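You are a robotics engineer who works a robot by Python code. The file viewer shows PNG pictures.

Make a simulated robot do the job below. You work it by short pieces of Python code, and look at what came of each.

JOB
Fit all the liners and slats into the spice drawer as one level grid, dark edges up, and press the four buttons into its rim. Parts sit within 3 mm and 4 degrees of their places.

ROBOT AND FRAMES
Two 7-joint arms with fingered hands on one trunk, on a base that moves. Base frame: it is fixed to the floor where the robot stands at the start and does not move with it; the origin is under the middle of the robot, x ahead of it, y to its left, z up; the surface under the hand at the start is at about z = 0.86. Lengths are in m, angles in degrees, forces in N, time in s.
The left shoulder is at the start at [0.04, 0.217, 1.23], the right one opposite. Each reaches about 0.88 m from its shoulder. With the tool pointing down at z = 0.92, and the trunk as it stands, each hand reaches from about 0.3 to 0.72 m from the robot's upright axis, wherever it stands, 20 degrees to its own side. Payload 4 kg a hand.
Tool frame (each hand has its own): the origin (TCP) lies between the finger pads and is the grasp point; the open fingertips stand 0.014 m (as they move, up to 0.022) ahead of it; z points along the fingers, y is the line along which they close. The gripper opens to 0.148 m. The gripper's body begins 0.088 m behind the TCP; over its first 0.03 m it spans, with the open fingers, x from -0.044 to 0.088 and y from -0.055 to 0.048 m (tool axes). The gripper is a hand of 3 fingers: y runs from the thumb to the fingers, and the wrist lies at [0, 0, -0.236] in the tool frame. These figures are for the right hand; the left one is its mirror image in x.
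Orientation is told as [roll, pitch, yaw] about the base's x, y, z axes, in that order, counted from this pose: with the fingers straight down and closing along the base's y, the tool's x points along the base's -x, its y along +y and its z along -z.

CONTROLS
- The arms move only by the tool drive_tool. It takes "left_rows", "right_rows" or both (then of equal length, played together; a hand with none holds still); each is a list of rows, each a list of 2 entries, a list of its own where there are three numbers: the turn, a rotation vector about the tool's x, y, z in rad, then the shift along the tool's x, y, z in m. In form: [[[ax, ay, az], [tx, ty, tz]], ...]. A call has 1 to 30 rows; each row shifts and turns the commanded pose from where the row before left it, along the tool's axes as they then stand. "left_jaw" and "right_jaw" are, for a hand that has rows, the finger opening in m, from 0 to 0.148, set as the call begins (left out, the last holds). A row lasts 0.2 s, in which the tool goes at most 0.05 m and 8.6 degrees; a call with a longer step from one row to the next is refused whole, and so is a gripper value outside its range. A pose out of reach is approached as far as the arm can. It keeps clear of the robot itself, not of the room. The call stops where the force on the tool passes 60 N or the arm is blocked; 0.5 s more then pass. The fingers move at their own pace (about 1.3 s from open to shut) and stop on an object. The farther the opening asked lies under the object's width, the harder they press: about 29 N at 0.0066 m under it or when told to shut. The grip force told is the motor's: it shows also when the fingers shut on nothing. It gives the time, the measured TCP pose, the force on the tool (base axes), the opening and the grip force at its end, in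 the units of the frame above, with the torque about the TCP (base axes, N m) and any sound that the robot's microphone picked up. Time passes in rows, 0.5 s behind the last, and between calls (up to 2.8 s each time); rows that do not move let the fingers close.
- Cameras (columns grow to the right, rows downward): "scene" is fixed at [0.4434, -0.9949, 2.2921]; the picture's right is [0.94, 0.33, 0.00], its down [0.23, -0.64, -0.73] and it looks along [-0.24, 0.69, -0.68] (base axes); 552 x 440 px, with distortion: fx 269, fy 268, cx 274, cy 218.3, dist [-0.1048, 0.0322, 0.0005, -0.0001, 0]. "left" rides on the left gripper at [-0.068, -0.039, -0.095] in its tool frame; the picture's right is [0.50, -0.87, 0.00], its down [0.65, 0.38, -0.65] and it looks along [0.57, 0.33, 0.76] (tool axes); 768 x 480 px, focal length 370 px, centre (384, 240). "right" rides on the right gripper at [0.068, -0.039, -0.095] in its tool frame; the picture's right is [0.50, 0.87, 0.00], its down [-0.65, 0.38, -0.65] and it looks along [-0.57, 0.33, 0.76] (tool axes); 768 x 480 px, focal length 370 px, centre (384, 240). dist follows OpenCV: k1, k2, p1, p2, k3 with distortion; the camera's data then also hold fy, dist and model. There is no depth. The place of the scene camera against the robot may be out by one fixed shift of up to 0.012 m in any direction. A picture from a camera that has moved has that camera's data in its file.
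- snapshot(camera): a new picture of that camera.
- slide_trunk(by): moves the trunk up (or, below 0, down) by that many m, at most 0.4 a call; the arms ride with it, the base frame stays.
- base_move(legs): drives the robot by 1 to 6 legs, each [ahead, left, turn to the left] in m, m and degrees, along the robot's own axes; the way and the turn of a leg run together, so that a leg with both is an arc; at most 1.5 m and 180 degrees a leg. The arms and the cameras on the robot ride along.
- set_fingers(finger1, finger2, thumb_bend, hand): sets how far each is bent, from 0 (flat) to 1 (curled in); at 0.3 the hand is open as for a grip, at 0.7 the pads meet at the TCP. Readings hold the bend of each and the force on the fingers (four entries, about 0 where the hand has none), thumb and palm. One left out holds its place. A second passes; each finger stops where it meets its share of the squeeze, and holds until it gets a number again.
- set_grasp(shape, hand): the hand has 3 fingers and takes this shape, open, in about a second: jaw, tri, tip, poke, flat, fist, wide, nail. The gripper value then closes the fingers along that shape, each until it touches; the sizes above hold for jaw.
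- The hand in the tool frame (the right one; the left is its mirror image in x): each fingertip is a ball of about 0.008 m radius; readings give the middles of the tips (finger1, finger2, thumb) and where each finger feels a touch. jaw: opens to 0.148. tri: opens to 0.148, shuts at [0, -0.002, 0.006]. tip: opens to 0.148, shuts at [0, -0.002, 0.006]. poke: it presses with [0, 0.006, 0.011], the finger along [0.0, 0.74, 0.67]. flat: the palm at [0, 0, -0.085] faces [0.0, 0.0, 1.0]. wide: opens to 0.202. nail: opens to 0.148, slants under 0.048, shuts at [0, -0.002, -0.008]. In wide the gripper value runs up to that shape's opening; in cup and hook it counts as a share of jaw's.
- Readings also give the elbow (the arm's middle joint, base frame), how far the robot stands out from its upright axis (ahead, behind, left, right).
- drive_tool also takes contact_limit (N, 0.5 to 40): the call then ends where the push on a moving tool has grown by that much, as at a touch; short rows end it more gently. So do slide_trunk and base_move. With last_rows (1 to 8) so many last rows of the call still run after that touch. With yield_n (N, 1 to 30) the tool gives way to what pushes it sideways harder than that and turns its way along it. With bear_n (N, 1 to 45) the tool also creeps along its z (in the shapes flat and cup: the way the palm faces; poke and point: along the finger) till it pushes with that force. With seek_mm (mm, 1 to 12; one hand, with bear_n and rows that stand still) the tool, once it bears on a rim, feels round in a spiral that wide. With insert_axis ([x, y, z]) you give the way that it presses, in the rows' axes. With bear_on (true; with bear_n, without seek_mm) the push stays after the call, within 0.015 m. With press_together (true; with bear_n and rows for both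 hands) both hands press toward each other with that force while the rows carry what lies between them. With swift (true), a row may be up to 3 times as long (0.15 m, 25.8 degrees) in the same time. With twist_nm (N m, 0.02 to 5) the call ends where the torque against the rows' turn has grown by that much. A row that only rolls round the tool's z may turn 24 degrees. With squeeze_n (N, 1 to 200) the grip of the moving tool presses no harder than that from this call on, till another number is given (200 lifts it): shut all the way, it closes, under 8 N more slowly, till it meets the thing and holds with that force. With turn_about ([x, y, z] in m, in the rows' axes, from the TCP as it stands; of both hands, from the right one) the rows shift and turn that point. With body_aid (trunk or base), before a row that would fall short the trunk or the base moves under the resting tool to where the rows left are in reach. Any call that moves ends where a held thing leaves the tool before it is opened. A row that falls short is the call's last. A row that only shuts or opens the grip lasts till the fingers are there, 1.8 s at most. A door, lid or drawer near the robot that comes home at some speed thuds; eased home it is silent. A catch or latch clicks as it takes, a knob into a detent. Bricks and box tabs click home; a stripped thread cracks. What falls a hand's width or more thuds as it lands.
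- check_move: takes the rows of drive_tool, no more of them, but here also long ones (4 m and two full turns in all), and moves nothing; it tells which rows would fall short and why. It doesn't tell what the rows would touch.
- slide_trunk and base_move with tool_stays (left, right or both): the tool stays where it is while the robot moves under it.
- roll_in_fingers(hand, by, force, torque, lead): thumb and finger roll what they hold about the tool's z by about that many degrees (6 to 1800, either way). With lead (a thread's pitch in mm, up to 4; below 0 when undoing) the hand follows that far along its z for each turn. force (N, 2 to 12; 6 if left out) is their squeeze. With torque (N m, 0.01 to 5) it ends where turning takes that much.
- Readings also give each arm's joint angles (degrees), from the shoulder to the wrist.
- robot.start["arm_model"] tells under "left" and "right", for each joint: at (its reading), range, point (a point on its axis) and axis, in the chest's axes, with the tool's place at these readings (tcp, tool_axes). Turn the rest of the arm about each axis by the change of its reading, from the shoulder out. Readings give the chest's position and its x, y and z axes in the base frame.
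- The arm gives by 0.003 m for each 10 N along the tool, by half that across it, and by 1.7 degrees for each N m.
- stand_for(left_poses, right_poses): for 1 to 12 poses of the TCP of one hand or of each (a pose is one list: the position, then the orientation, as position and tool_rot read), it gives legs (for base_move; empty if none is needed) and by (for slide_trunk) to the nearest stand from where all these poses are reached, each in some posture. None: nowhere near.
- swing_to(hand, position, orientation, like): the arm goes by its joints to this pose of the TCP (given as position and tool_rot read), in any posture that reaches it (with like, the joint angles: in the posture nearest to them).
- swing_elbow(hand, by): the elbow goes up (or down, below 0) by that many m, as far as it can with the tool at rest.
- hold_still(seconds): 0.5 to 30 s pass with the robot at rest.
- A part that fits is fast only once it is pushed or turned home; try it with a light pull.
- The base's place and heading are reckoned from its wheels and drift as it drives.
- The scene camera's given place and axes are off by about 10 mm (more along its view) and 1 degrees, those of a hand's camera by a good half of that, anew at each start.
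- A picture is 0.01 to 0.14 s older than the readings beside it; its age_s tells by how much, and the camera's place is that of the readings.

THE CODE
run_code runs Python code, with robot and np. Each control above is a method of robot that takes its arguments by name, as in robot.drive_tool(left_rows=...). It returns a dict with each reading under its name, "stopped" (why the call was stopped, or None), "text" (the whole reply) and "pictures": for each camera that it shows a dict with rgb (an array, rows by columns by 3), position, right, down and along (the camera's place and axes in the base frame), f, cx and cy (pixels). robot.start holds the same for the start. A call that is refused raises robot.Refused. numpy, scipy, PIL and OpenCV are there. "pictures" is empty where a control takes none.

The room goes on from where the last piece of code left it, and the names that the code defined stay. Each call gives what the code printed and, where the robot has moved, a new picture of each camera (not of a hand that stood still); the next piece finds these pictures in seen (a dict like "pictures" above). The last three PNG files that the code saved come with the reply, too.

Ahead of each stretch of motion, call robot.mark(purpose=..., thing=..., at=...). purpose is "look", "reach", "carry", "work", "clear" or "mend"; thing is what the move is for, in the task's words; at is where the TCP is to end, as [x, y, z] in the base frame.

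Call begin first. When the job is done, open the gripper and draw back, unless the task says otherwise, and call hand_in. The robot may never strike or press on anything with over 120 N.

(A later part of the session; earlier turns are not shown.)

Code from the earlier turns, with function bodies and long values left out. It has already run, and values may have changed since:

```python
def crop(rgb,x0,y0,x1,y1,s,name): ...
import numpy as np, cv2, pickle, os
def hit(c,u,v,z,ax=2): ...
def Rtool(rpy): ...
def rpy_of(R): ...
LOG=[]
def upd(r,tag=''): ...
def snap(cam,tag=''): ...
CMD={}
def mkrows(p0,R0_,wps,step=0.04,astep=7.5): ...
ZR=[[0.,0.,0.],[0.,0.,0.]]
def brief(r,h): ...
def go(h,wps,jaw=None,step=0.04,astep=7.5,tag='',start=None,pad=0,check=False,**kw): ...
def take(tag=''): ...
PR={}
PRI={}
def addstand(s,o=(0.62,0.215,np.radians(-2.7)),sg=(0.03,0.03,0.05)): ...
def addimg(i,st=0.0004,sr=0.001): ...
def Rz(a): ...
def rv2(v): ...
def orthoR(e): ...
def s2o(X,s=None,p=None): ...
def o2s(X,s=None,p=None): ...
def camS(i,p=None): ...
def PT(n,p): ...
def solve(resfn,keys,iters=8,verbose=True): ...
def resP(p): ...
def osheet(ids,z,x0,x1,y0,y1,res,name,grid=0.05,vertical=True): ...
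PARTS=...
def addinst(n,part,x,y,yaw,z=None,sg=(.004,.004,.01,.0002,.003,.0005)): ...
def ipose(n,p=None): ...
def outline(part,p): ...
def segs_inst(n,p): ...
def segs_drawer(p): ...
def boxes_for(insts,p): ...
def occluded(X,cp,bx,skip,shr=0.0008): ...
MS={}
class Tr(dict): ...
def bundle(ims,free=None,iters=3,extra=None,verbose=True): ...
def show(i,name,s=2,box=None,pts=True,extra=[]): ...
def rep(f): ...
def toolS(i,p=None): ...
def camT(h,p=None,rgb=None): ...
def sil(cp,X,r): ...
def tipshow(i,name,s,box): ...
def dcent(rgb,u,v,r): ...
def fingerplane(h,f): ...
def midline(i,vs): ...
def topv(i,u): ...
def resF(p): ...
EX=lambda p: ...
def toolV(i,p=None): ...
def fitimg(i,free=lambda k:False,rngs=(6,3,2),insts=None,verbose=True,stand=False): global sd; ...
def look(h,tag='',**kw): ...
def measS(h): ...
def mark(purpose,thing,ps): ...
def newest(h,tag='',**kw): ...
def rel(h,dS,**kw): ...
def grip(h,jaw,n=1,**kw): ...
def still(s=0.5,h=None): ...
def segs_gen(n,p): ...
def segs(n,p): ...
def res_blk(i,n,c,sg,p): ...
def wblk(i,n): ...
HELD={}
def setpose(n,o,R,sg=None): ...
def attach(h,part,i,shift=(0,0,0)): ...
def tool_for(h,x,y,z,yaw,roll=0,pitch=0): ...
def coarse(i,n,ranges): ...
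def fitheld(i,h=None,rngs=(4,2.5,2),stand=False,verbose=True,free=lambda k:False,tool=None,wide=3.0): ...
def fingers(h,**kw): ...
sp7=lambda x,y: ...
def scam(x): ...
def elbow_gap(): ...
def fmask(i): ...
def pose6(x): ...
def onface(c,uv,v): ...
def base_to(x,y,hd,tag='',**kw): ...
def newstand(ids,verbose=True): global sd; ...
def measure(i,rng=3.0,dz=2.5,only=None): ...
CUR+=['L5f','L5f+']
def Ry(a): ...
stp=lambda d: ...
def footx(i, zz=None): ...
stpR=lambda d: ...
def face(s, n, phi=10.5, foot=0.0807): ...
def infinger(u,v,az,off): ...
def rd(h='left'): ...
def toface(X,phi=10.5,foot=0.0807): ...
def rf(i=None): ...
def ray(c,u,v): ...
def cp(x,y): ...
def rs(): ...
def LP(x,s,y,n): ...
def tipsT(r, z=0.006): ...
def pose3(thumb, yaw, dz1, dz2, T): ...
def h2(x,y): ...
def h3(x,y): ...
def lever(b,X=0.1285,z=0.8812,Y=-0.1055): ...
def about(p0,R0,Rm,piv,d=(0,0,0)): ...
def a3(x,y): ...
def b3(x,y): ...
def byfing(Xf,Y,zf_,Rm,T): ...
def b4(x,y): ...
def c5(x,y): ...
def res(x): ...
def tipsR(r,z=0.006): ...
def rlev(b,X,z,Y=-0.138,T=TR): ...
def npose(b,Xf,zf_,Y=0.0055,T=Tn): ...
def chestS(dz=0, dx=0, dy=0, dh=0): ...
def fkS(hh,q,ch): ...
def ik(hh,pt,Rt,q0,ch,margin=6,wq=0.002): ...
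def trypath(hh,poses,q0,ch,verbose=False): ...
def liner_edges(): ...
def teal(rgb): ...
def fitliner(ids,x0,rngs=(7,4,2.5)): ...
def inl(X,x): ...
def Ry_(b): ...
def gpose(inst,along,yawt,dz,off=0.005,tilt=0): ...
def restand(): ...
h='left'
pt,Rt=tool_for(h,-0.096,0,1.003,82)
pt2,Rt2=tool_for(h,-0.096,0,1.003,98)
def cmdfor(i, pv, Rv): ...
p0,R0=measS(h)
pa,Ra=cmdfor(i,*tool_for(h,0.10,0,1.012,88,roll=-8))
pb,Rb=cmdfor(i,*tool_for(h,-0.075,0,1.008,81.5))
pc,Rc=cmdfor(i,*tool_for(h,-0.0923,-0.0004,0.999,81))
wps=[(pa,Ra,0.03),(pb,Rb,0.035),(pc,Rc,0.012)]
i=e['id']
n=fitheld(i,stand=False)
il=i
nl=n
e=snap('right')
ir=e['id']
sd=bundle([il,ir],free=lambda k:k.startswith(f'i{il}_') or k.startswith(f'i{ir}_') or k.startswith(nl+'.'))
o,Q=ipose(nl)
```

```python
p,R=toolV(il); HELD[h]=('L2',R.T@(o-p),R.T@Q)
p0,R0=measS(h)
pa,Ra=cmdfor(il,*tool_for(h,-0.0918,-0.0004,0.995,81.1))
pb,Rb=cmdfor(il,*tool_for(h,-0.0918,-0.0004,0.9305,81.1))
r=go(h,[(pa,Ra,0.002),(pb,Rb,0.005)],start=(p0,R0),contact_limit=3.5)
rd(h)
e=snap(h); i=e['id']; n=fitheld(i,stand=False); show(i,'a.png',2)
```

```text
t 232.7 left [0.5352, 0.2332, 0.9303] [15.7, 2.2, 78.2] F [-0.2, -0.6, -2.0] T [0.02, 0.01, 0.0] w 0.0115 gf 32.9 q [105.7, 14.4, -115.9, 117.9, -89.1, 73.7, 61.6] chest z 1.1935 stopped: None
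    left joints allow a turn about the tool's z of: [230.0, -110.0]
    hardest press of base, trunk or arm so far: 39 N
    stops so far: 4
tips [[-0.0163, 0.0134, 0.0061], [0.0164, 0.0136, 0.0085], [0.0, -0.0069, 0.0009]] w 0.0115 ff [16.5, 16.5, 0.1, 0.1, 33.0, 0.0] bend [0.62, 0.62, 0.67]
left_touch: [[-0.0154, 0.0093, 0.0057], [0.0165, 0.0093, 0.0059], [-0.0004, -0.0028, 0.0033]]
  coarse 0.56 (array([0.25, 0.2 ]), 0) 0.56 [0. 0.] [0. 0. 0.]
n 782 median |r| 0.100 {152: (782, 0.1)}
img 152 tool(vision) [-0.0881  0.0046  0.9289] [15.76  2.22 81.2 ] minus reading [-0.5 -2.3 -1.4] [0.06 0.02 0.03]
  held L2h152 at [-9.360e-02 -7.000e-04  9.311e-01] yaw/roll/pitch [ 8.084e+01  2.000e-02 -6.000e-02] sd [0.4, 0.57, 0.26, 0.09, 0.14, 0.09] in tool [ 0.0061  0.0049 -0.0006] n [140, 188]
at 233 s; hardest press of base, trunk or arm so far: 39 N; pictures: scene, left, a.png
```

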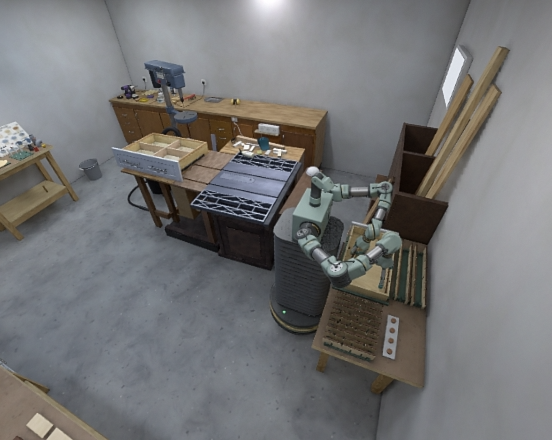

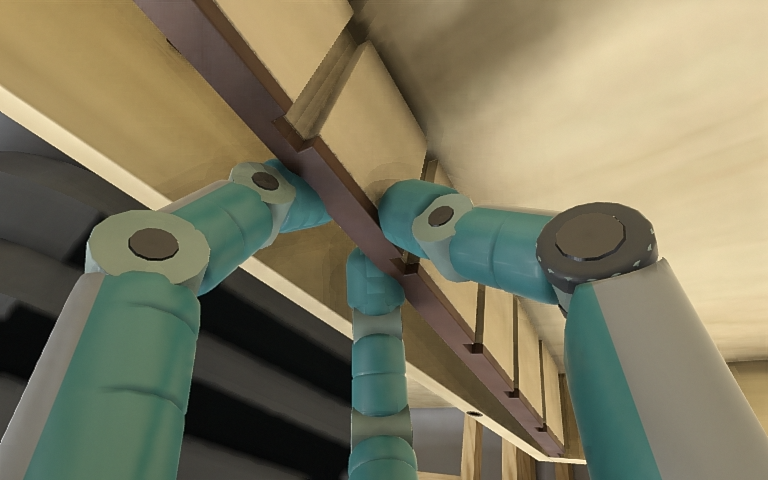

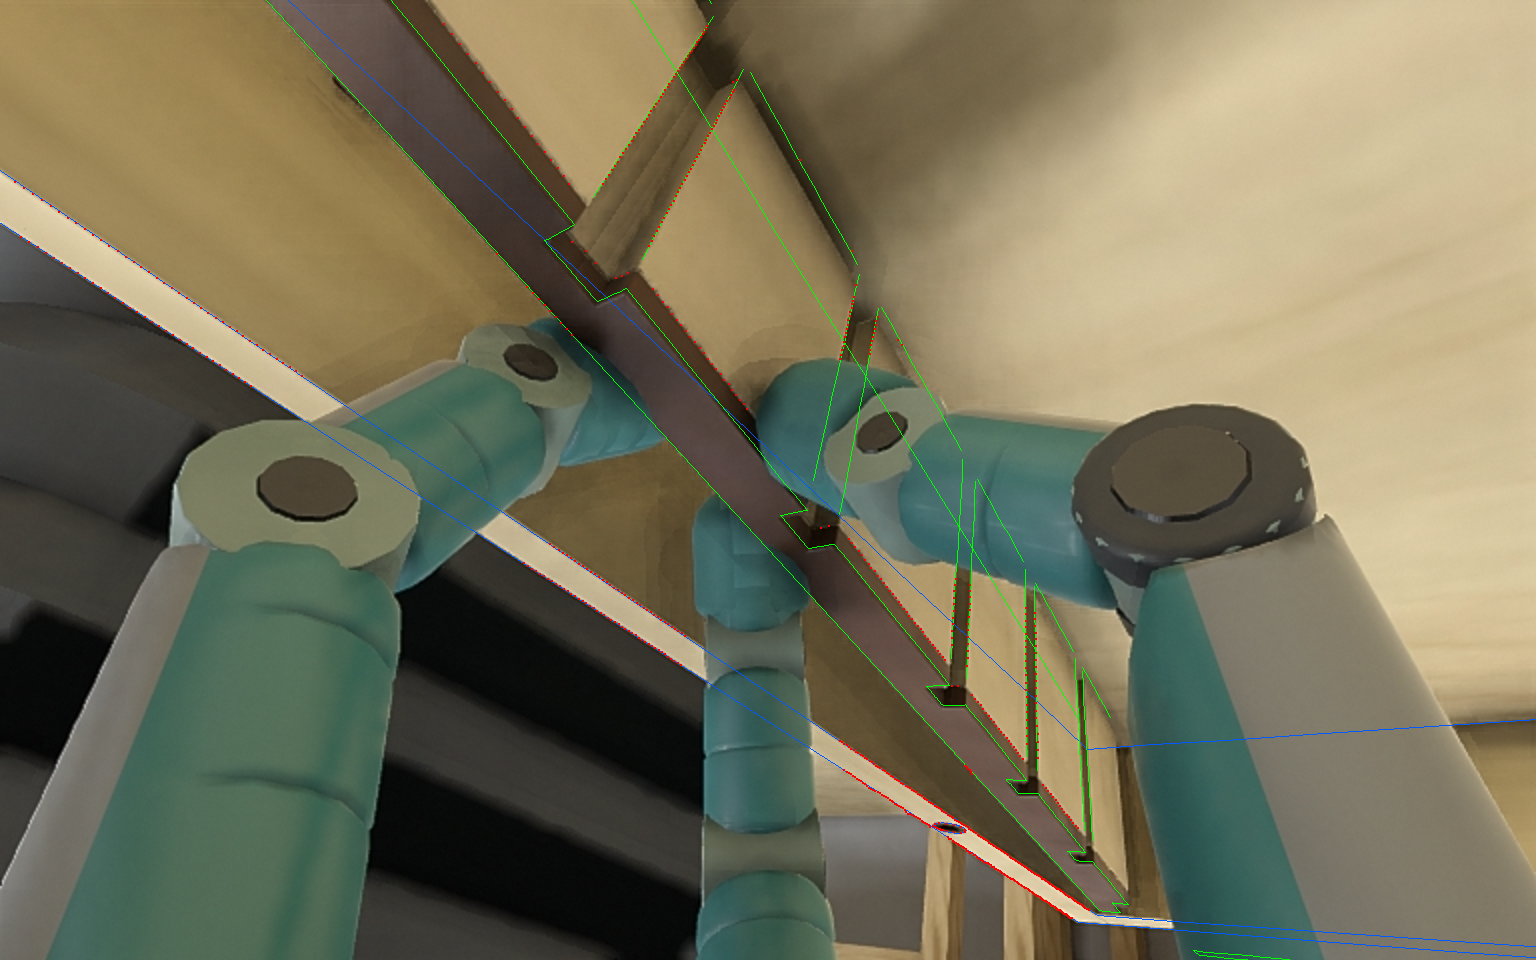

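```python
p0,R0=CMD[h]
r=go(h,[(p0+[0,0,-0.0013],R0)],start=(p0,R0))
p0,R0=CMD[h]
off=toolS(i)[0]-toolV(i)[0]; print(off)
R30=Rtool([0,0,30])
mark('reach','long liner',[0.014,0.022,0.888])
wps=[(p0+[-0.001,0,0],R0),(p0+[-0.002,0,0.001],R0),(p0+[-0.002,0,0.012],Rtool([13,2,81])),(p0+[0.004,0.001,0.03],Rtool([7,1,78])),
     (np.array([-0.04,0.012,0.968]),Rtool([0,0,55]),0.02),(np.array([0.008,0.021,0.962]),Rtool([0,0,33]),0.02),(np.array([0.015,0.022,0.935])+off,R30,0.02),(np.array([0.015,0.022,0.905])+off,R30,0.016)]
go(h,wps,start=(p0,R0),check=True)
r=go(h,wps,start=(p0,R0),jaw=0.146); print(elbow_gap())
rd(h)
addinst('P2','L2',-0.0936,-0.0007,80.84,z=0.9312); CUR.append('P2'); HELD[h]=None
i,p,R=look(h,free=lambda k:k in('P2.x','P2.y','P2.yaw'),rngs=(8,4,2)); show(i,'a.png',2); print(ipose('P2')[0],np.degrees(PR['P2.yaw']))
```

```text
t 233.2 left [0.5355, 0.2329, 0.9279] [15.7, 2.2, 78.2] F [-0.6, -0.4, 0.5] T [0.01, 0.06, -0.01] w 0.0115 gf 32.9 q [105.6, 14.3, -116.0, 117.7, -89.2, 73.7, 61.5] chest z 1.1936 stopped: None
    left joints allow a turn about the tool's z of: [230.0, -110.0]
    hardest press of base, trunk or arm so far: 39 N
    stops so far: 4
[0.00053994 0.00230149 0.0013992 ]
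15 every row is in reach
left fingertips at the last pose, as now bent (base frame): [[0.647, 0.266, 0.9], [0.618, 0.251, 0.9], [0.641, 0.241, 0.906]]
t 236.8 left [0.6367, 0.2448, 0.9075] [0.0, -0.1, 26.9] F [0.3, -0.7, 0.1] T [0.0, -0.03, -0.03] w 0.1452 gf 0.0 q [108.5, 14.5, -123.8, 111.9, -101.0, 67.1, 11.6] chest z 1.1938 stopped: None
    left joints allow a turn about the tool's z of: [180.0, -200.0]
    hardest press of base, trunk or arm so far: 39 N
    stops so far: 4
0.119
tips [[-0.0697, 0.0405, 0.0062], [0.0696, 0.0405, 0.0064], [-0.0003, -0.081, 0.0061]] w 0.1452 ff [0.1, 0.1, 0.0, 0.0, 0.1, 0.1] bend [0.31, 0.31, 0.31]
n 81 median |r| 0.215 {153: (81, 0.21)}
img 153 tool(vision) [0.0129 0.0237 0.9075] [ 0.03 -0.04 29.78] minus reading [-0.3 -0.1 -0. ] [ 0.03  0.06 -0.1 ]
[-0.09138334 -0.0010792   0.9312    ] 80.96227814606578
at 237 s; hardest press of base, trunk or arm so far: 39 N; pictures: scene, left, a.png
```

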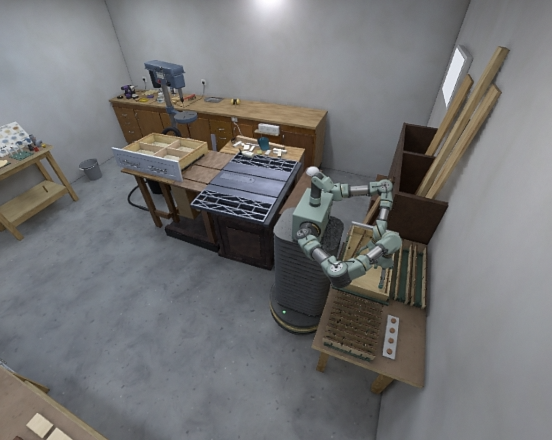

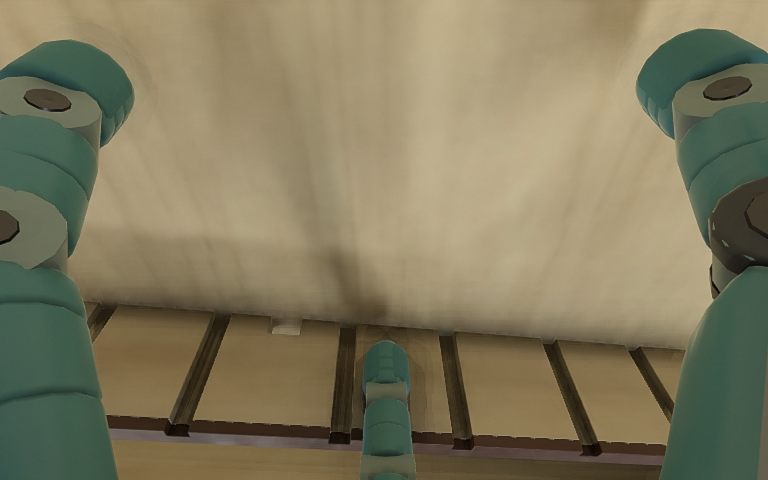

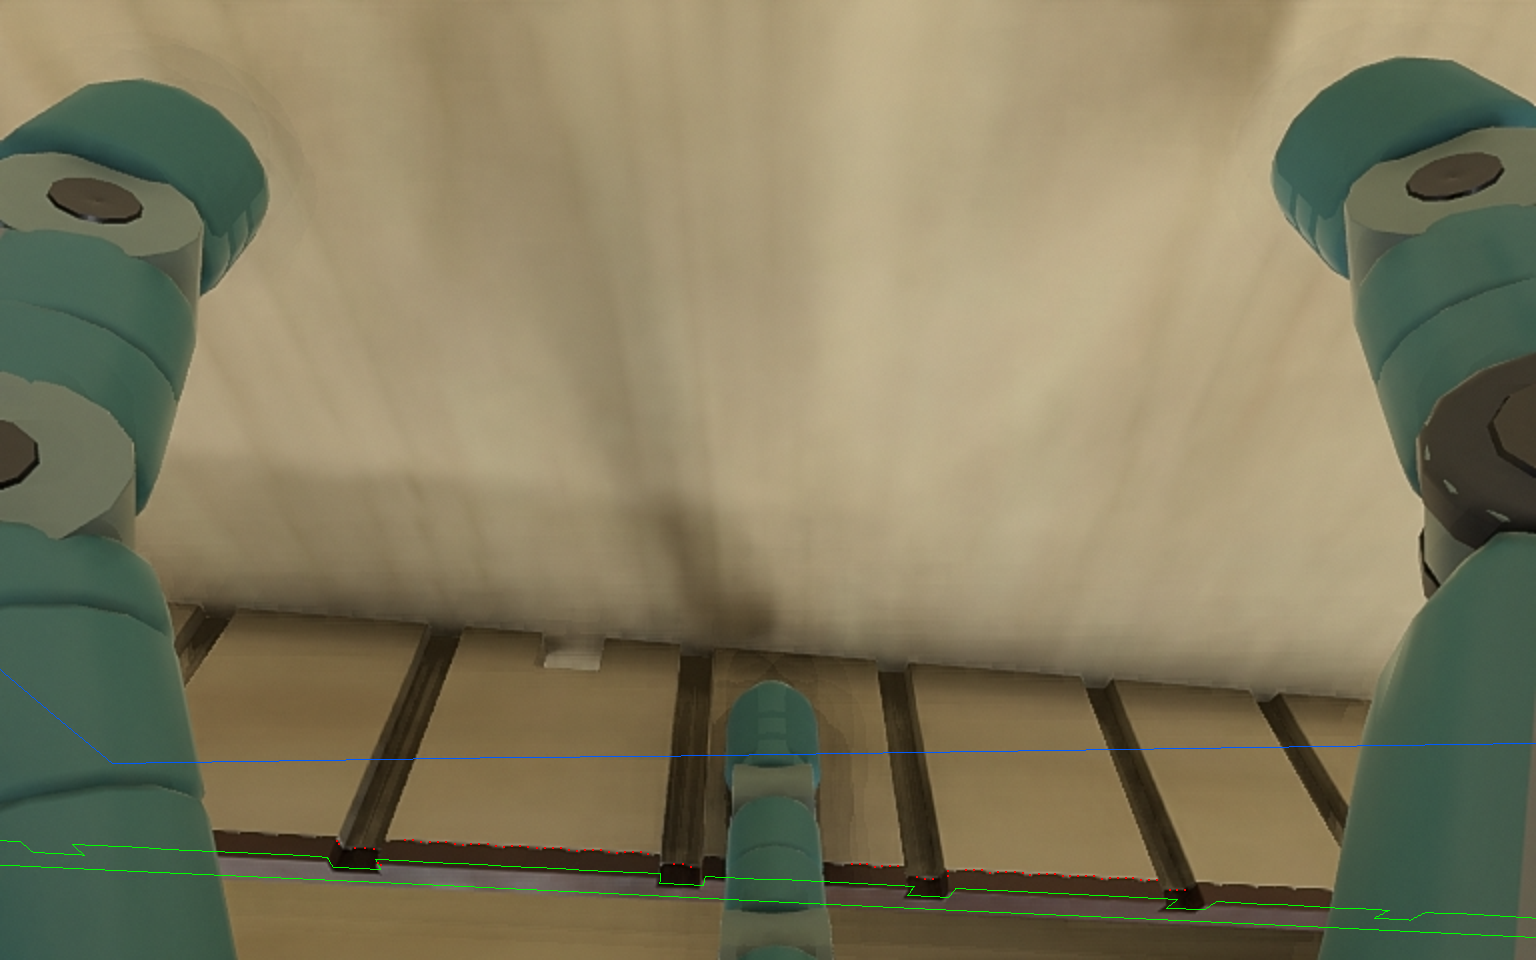

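```python
mark('work','long liner',[-0.039,0.022,0.889])
p0,R0=CMD[h]; pm,Rm=measS(h); print(p0-pm)
wps=[(np.array([0.012,0.022,0.8895])+[0.0005,0.0005,0.0005],R30,0.006),(np.array([-0.0415,0.022,0.8895])+[0.0005,0.0005,0.0005],R30,0.005)]
r=go(h,wps,start=(p0,R0),contact_limit=6)
rd(h)
PR['P2.x']=PRI['P2.x']=-0.1338; PR['P2.y']=PRI['P2.y']=0; PR['P2.yaw']=PRI['P2.yaw']=np.pi/2
i,p,R=look(h,rngs=(4,2)); show(i,'a.png',2)
ir,_,_=look('right'); show(ir,'b.png',2)
```

```text
[ 0.0023587  0.0005327 -0.0011008]
t 240.3 left [0.5829, 0.2471, 0.8916] [0.0, -0.1, 26.9] F [3.3, 0.6, 0.6] T [0.03, 0.04, 0.02] w 0.146 gf 0.0 q [107.6, 13.3, -124.6, 122.3, -108.8, 65.1, 26.4] chest z 1.1936 stopped: None
    left joints allow a turn about the tool's z of: [200.0, -190.0]
    hardest press of base, trunk or arm so far: 39 N
    stops so far: 4
tips [[-0.0697, 0.0405, 0.0062], [0.0698, 0.0398, 0.0066], [-0.0003, -0.081, 0.0061]] w 0.146 ff [0.0, 2.1, 0.0, 0.1, 0.0, 0.2] bend [0.31, 0.31, 0.31]
left_touch: [-, [0.0763, 0.044, 0.007], -]
n 67 median |r| 0.525 {154: (67, 0.52)}
img 154 tool(vision) [-0.0408  0.0233  0.8911] [-2.000e-02 -3.000e-02  2.989e+01] minus reading [-0.1 -0.  -0.5] [-0.02  0.07  0.01]
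n 1459 median |r| 0.216 {155: (1459, 0.22)}
img 155 tool(vision) [ 0.041  -0.2943  1.1603] [ 0.37  0.05 15.92] minus reading [-0.1 -0.3 -0.8] [-0.03 -0.15  0.04]
at 240 s; hardest press of base, trunk or arm so far: 39 N; pictures: scene, left, a.png, b.png
```

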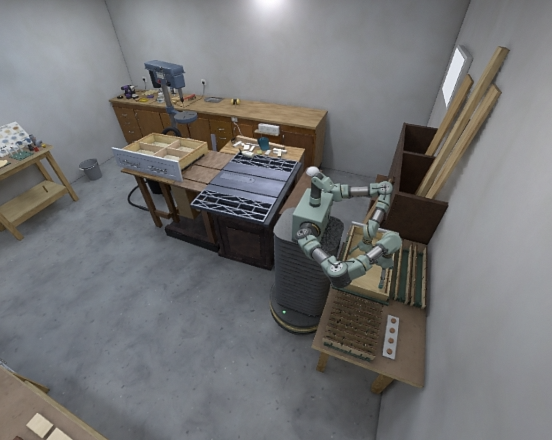

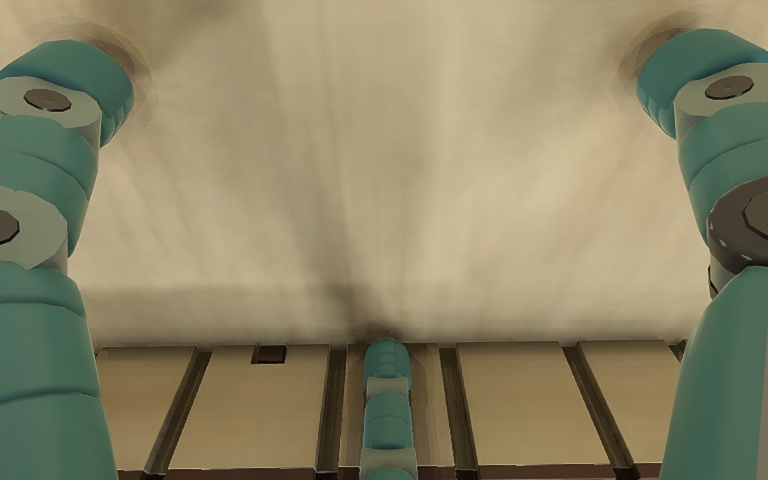

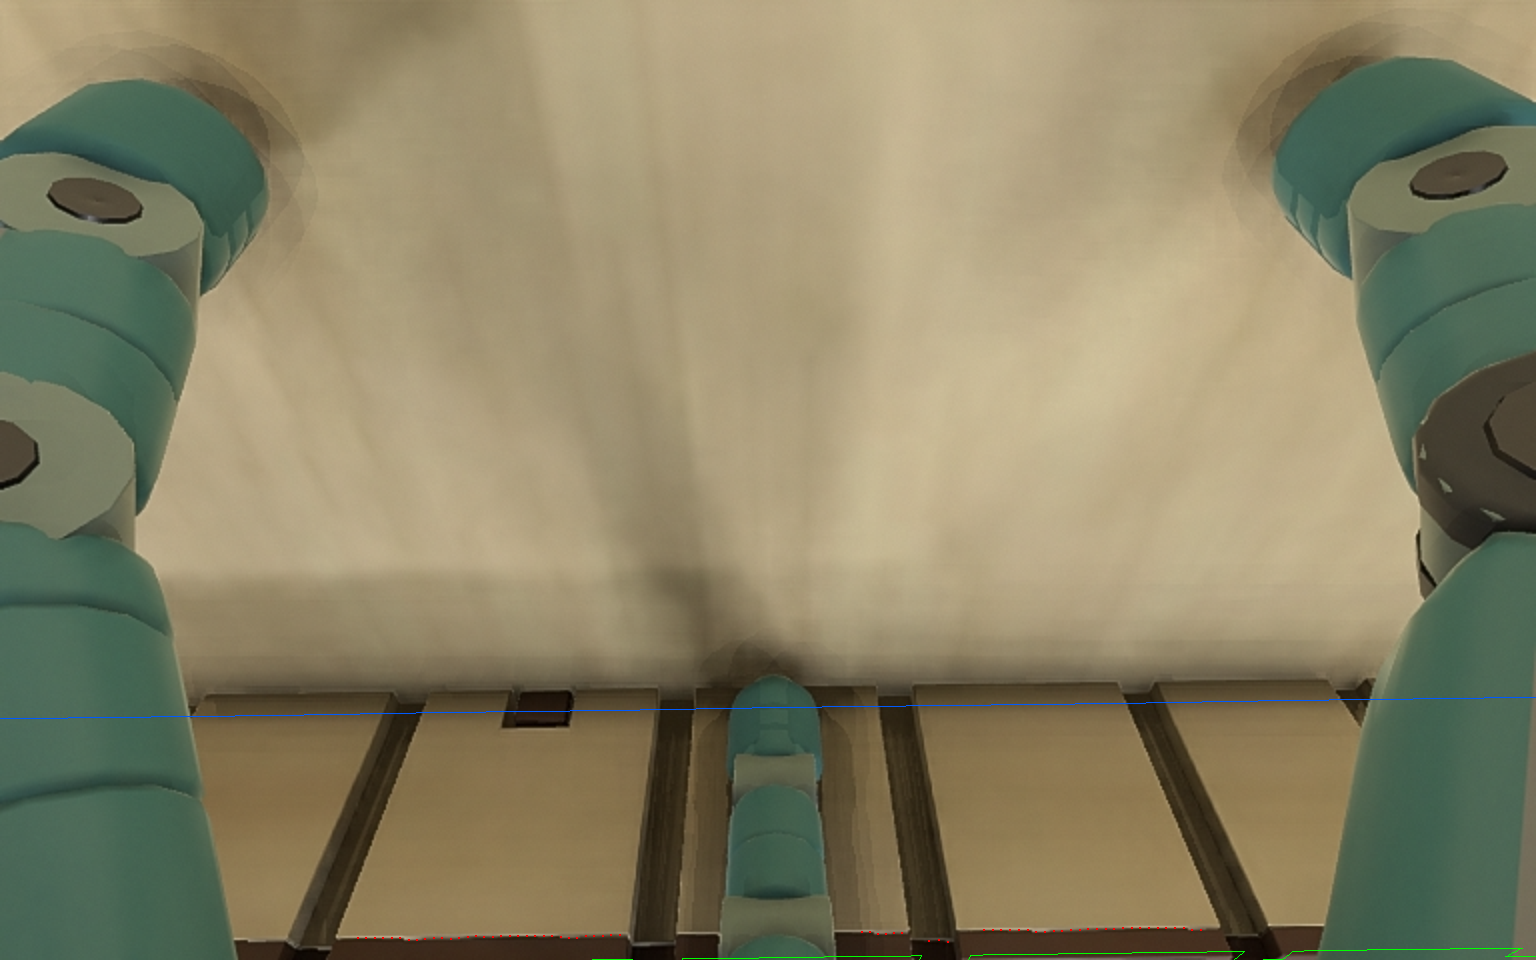

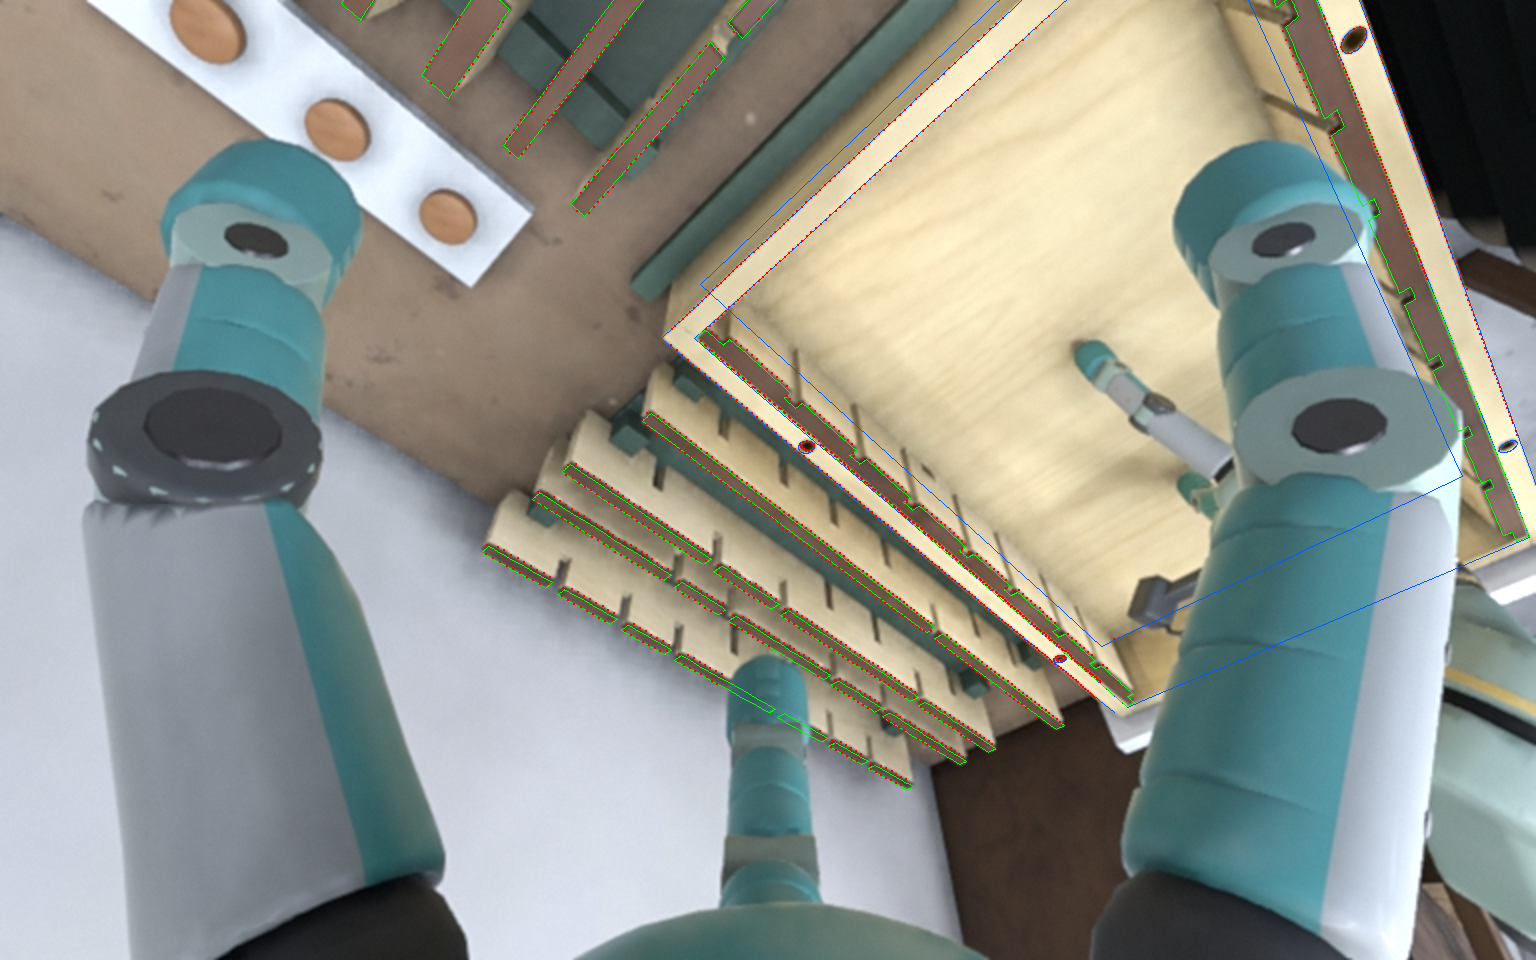

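```python
for a,s in (('dz',0.002),): PRS_=None
fitimg(ir,free=lambda k:k in('P2.x','P2.y','P2.yaw'),rngs=(3,2)); print(ipose('P2')[0],np.degrees(PR['P2.yaw']),ipose('P5')[0],np.degrees(PR['P5.yaw']))
crop(LOG[154]['rgb'],160,310,480,410,5,'a.png')
crop(LOG[148]['rgb'],270,10,470,200,5,'b.png')
crop(LOG[155]['rgb'],500,250,768,420,5,'c.png')
print(PARTS['S3'],PARTS['S7'],PARTS['S4'],sep='\n')
```

```text
n 1459 median |r| 0.207 {155: (1459, 0.21)}
img 155 tool(vision) [ 0.041  -0.2943  1.1604] [ 0.37  0.06 15.92] minus reading [-0.1 -0.3 -0.7] [-0.03 -0.14  0.05]
[-1.34152506e-01  4.01287080e-04  9.31200000e-01] 90.0993730607769 [ 1.34024391e-01 -2.46469671e-05  9.30771410e-01] 89.89756526514466
('S', 1, [])
('S', -1, [])
('S', 0, [1, 2, 3, 4])
at 240 s; hardest press of base, trunk or arm so far: 39 N; pictures: a.png, b.png, c.png
```

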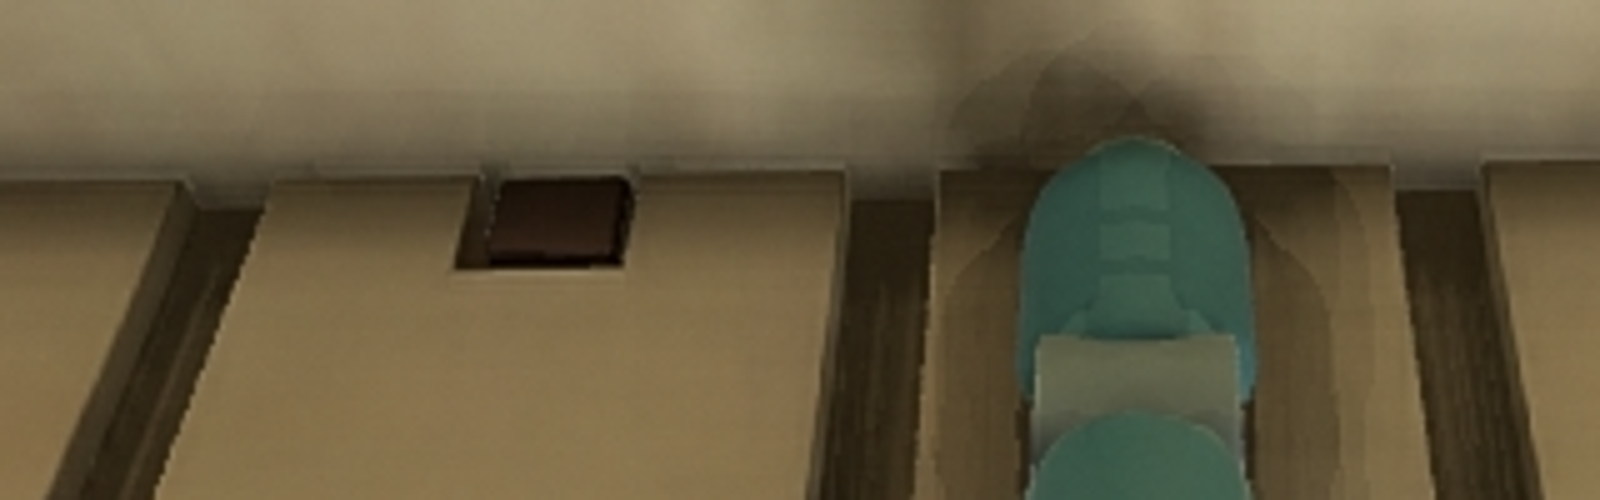

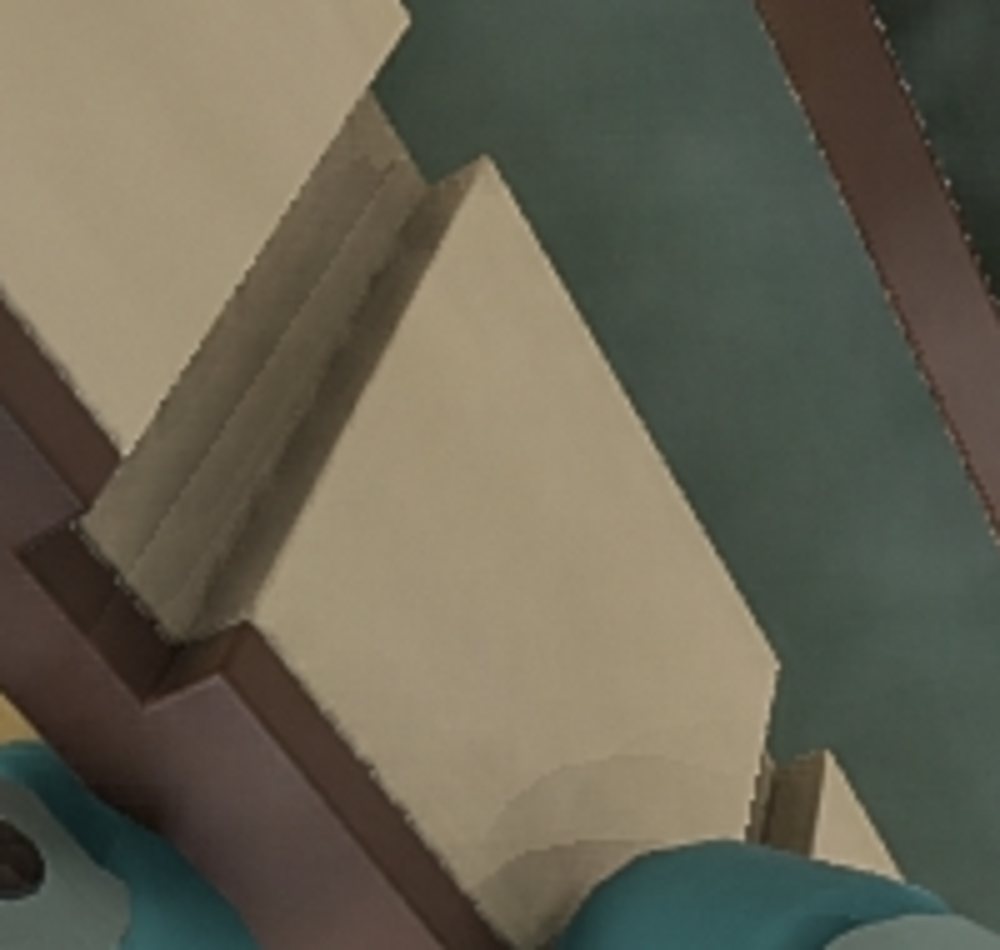

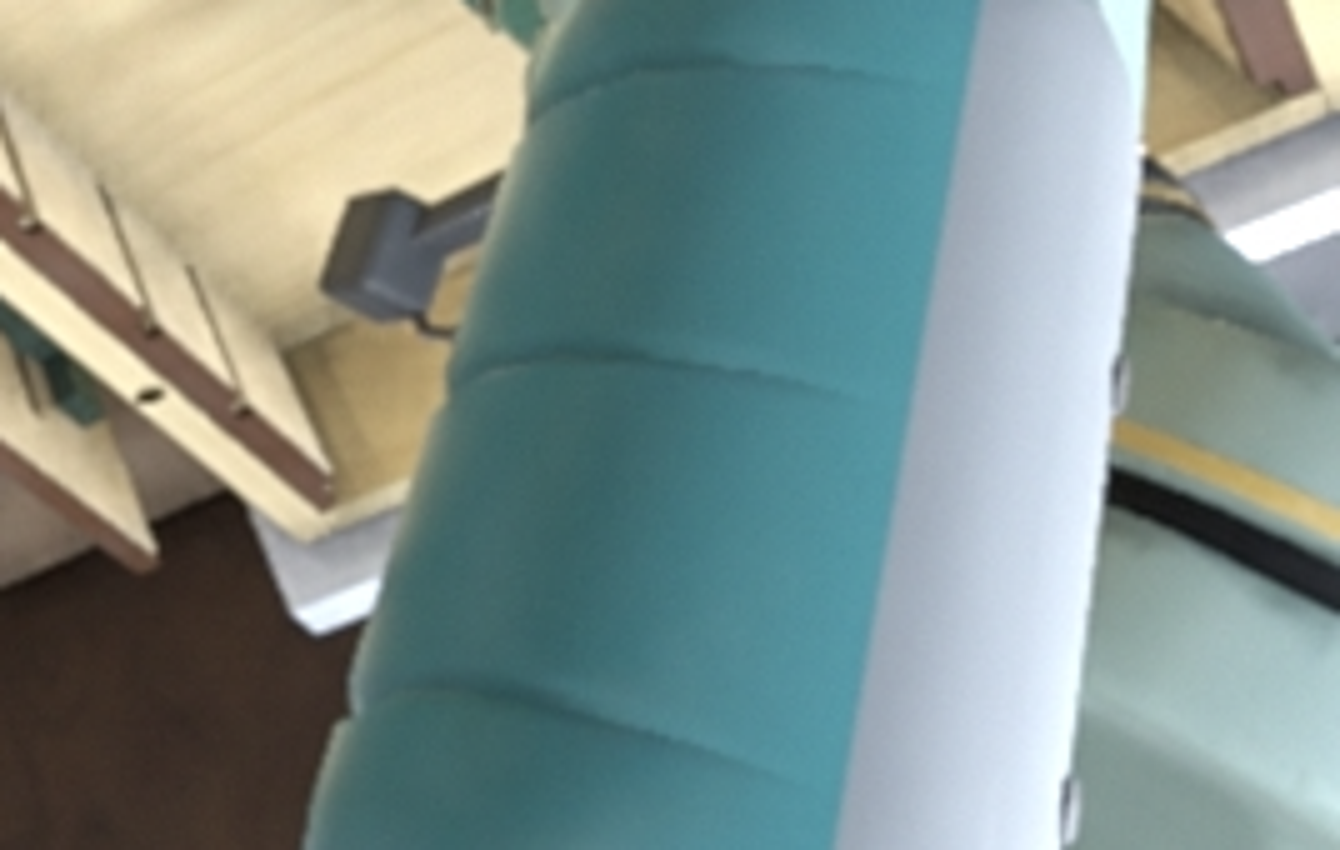

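```python
c=camS(155)
for (u,v) in [(295,608),(380,575),(1225,232),(1338,178)]:
    print(np.round(hit(c,500+u/5-.5,250+v/5-.5,0.252,1),4))
print({k:round(v,4) for k,v in PR.items() if not k[0] in 'is' and '.' not in k})
```

```text
[0.1619 0.252  0.9499]
[0.1327 0.252  0.9502]
[-0.1034  0.252   0.9495]
[-0.1302  0.252   0.9474]
{'left_tx': -0.0004, 'left_rx': -0.0048, 'left_ty': -0.0006, 'left_ry': -0.0027, 'left_tz': 0.0115, 'left_rz': 0.0141, 'right_tx': -0.0012, 'right_rx': 0.0024, 'right_ty': 0.0019, 'right_ry': 0.0106, 'right_tz': -0.0095, 'right_rz': 0.0044, 'cx0': -0.5, 'a': 0.1398, 'b': 0.2397, 'wall': 0.0118, 'zr': 0.9317, 'zf': 0.8712, 'zb': 0.8756, 'H1x': 0.1462, 'H1y': -0.1477, 'H2x': 0.146, 'H2y': 0.1404, 'H3x': -0.1458, 'H3y': -0.1477, 'H4x': -0.1458, 'H4y': 0.1403, 'B1x': 0.2037, 'B1y': -0.5406, 'B2x': 0.2043, 'B2y': -0.4801, 'B3x': 0.2046, 'B3y': -0.4199, 'B4x': 0.2048, 'B4y': -0.3596, 'ts': 0.0078, 'tl': 0.012, 'gd': 0.005, 'gw': 0.0093, 'nw': 0.01, 'band': 0.004, 'rab': 0.0126, 'LsL': 0.4622, 'LlL': 0.4784, 'LsS': 0.2634, 'LlS': 0.2637, 'zt': 0.9249, 'hr': 0.0046, 'hh': 0.0638, 'pL1': -0.176, 'pL2': -0.1201, 'pL3': -0.0683, 'pL4': -0.0081, 'pL5': 0.0459, 'pL6': 0.1119, 'pL7': 0.1679, 'pS1': -0.0819, 'pS2': -0.0339, 'pS3': 0.0159, 'pS4': 0.0718, 'left_eb': -0.0422, 'right_eb': -0.1082, 'FtipR': 0.0083}
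at 240 s; hardest press of base, trunk or arm so far: 39 N; pictures: none, as the robot has not moved
```

```python
PR['hh']=0.060
if 'hh' in PRI: PRI['hh']=0.060
def go2(lw=None,rw=None,ljaw=None,rjaw=None,lstart=None,rstart=None,step=0.04,astep=7.5,check=False,ldelay=0,rdelay=0,pad=0,**kw):
    a={};ends={}
    for hh,w,st,dl in (('left',lw,lstart,ldelay),('right',rw,rstart,rdelay)):
        if w is None: continue
        p0,R0_=st if st is not None else CMD[hh]
        rows,p,R=mkrows(p0,R0_,w,step,astep); a[hh+'_rows']=[ZR]*dl+rows; ends[hh]=(p,R)
    n=max(len(v) for v in a.values())+pad
    print('rows',{k:len(v) for k,v in a.items()})
    for k in a: a[k]=a[k]+[ZR]*(n-len(a[k]))
    if check:
        r=robot.check_move(**a); print(r['text']); return r
    if ljaw is not None: a['left_jaw']=ljaw
    if rjaw is not None: a['right_jaw']=rjaw
    r=robot.drive_tool(**a,**kw); upd(r)
    for hh in ends: CMD[hh]=ends[hh]; brief(r,hh)
    return r
print(CMD['right'][0],measS('right')[0],rpy_of(CMD['right'][1]),rpy_of(measS('right')[1]))
print(ipose('S3')[0],np.degrees(PR['S3.yaw']),ipose('S2')[0],ipose('S4')[0])
lw=[(np.array([-0.03,0.023,0.895]),R30),(np.array([-0.022,0.025,0.96]),R30,0.035),(np.array([0.0,0.06,1.08]),Rtool([0,0,103]))]
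pg,Rg=gpose('S3',0.013,0,0.0)
print(pg)
rw=[(pg+[0,0.02,0.09],Rg,0.03),(pg+[0,0,0.035],Rg,0.02)]
go2(lw,rw,rstart=measS('right'),check=True)
```

```text
[-8.67361738e-18 -3.00000000e-01  1.05000000e+00] [ 0.04112749 -0.2940085   1.1611    ] [-6.36110936e-15  0.00000000e+00  1.50000000e+01] [ 0.4         0.2        15.87785359]
[ 1.77247216e-04 -5.35674784e-01  9.24934034e-01] -0.020005533286969815 [ 3.39978057e-05 -5.71669407e-01  9.24969005e-01] [ 8.1839663e-05 -4.9963871e-01  9.2481108e-01]
[ 0.01317725 -0.53067932  0.92493325]
rows {'left_rows': 13, 'right_rows': 12}
every row is in reach
left fingertips at the last pose, as now bent (base frame): [[0.574, 0.345, 1.074], [0.597, 0.208, 1.073], [0.705, 0.296, 1.074]]
right fingertips at the last pose, as now bent (base frame): [[0.541, -0.265, 0.954], [0.681, -0.272, 0.954], [0.605, -0.39, 0.954]]
at 240 s; hardest press of base, trunk or arm so far: 39 N; pictures: scene
```

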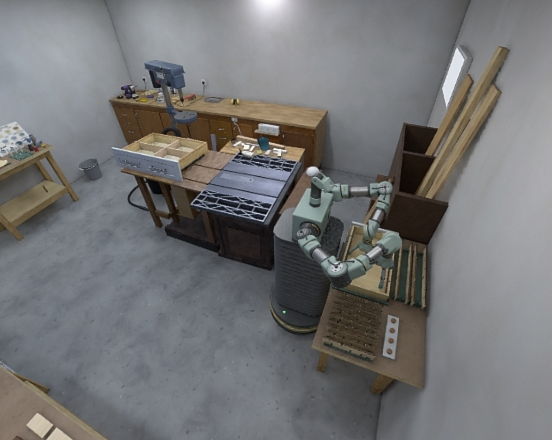

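```python
mark('reach','short liner',pg)
r=go2(lw,rw,rstart=measS('right'),rjaw=0.025,squeeze_n=29)
print(elbow_gap())
h='right'
i,p,R=look(h,free=lambda k:k in('S3.x','S3.y','S3.yaw')); show(i,'a.png',2); print(ipose('S3')[0],np.degrees(PR['S3.yaw'])); rd(h); print(CMD[h][0]-p)
il,_,_=look('left'); show(il,'b.png',2)
```

```text
rows {'left_rows': 13, 'right_rows': 12}
t 243.6 left [0.6268, 0.2837, 1.0803] [-0.1, -0.2, 100.1] F [-0.4, 0.0, -0.5] T [-0.04, -0.01, 0.01] w 0.1457 gf 0.1 q [128.4, 23.9, -115.8, 114.2, -84.3, 83.4, 66.1] chest z 1.1924 stopped: None
    left joints allow a turn about the tool's z of: [230.0, -110.0]
    right joints allow a turn about the tool's z of: [100.0, -250.0]
    hardest press of base, trunk or arm so far: 39 N
    stops so far: 4
t 243.6 right [0.6067, -0.3092, 0.9616] [-0.2, 0.1, -2.8] F [0.5, 0.8, 0.1] T [-0.02, 0.0, 0.0] w 0.0243 gf 0.0 q [100.0, 77.7, -101.1, 96.8, -122.4, 107.1, 74.4] chest z 1.1924 stopped: None
    left joints allow a turn about the tool's z of: [230.0, -110.0]
    right joints allow a turn about the tool's z of: [100.0, -250.0]
    hardest press of base, trunk or arm so far: 39 N
    stops so far: 4
0.219
n 962 median |r| 0.263 {156: (962, 0.26)}
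img 156 tool(vision) [ 0.0124 -0.5309  0.9614] [-0.07  0.13  0.17] minus reading [ 0.4  0.1 -0.2] [ 0.13  0.03 -0.  ]
[ 4.36113423e-04 -5.35677601e-01  9.24934034e-01] -0.004570084917959855
tips [[0.0163, 0.0101, 0.0064], [-0.017, 0.0101, 0.0056], [0.0003, -0.0195, 0.0066]] w 0.0243 ff [0.1, 0.0, 0.0, 0.0, 0.1, 0.1] bend [0.64, 0.64, 0.64]
[ 0.00081809  0.00024319 -0.00144947]
n 1862 median |r| 0.275 {157: (1862, 0.27)}
img 157 tool(vision) [-3.0000e-04  6.1700e-02  1.0799e+00] [-3.0000e-02 -1.8000e-01  1.0315e+02] minus reading [-1.5 -0.4 -0.4] [0.07 0.02 0.07]
at 244 s; hardest press of base, trunk or arm so far: 39 N; pictures: scene, right, left, a.png, b.png
```

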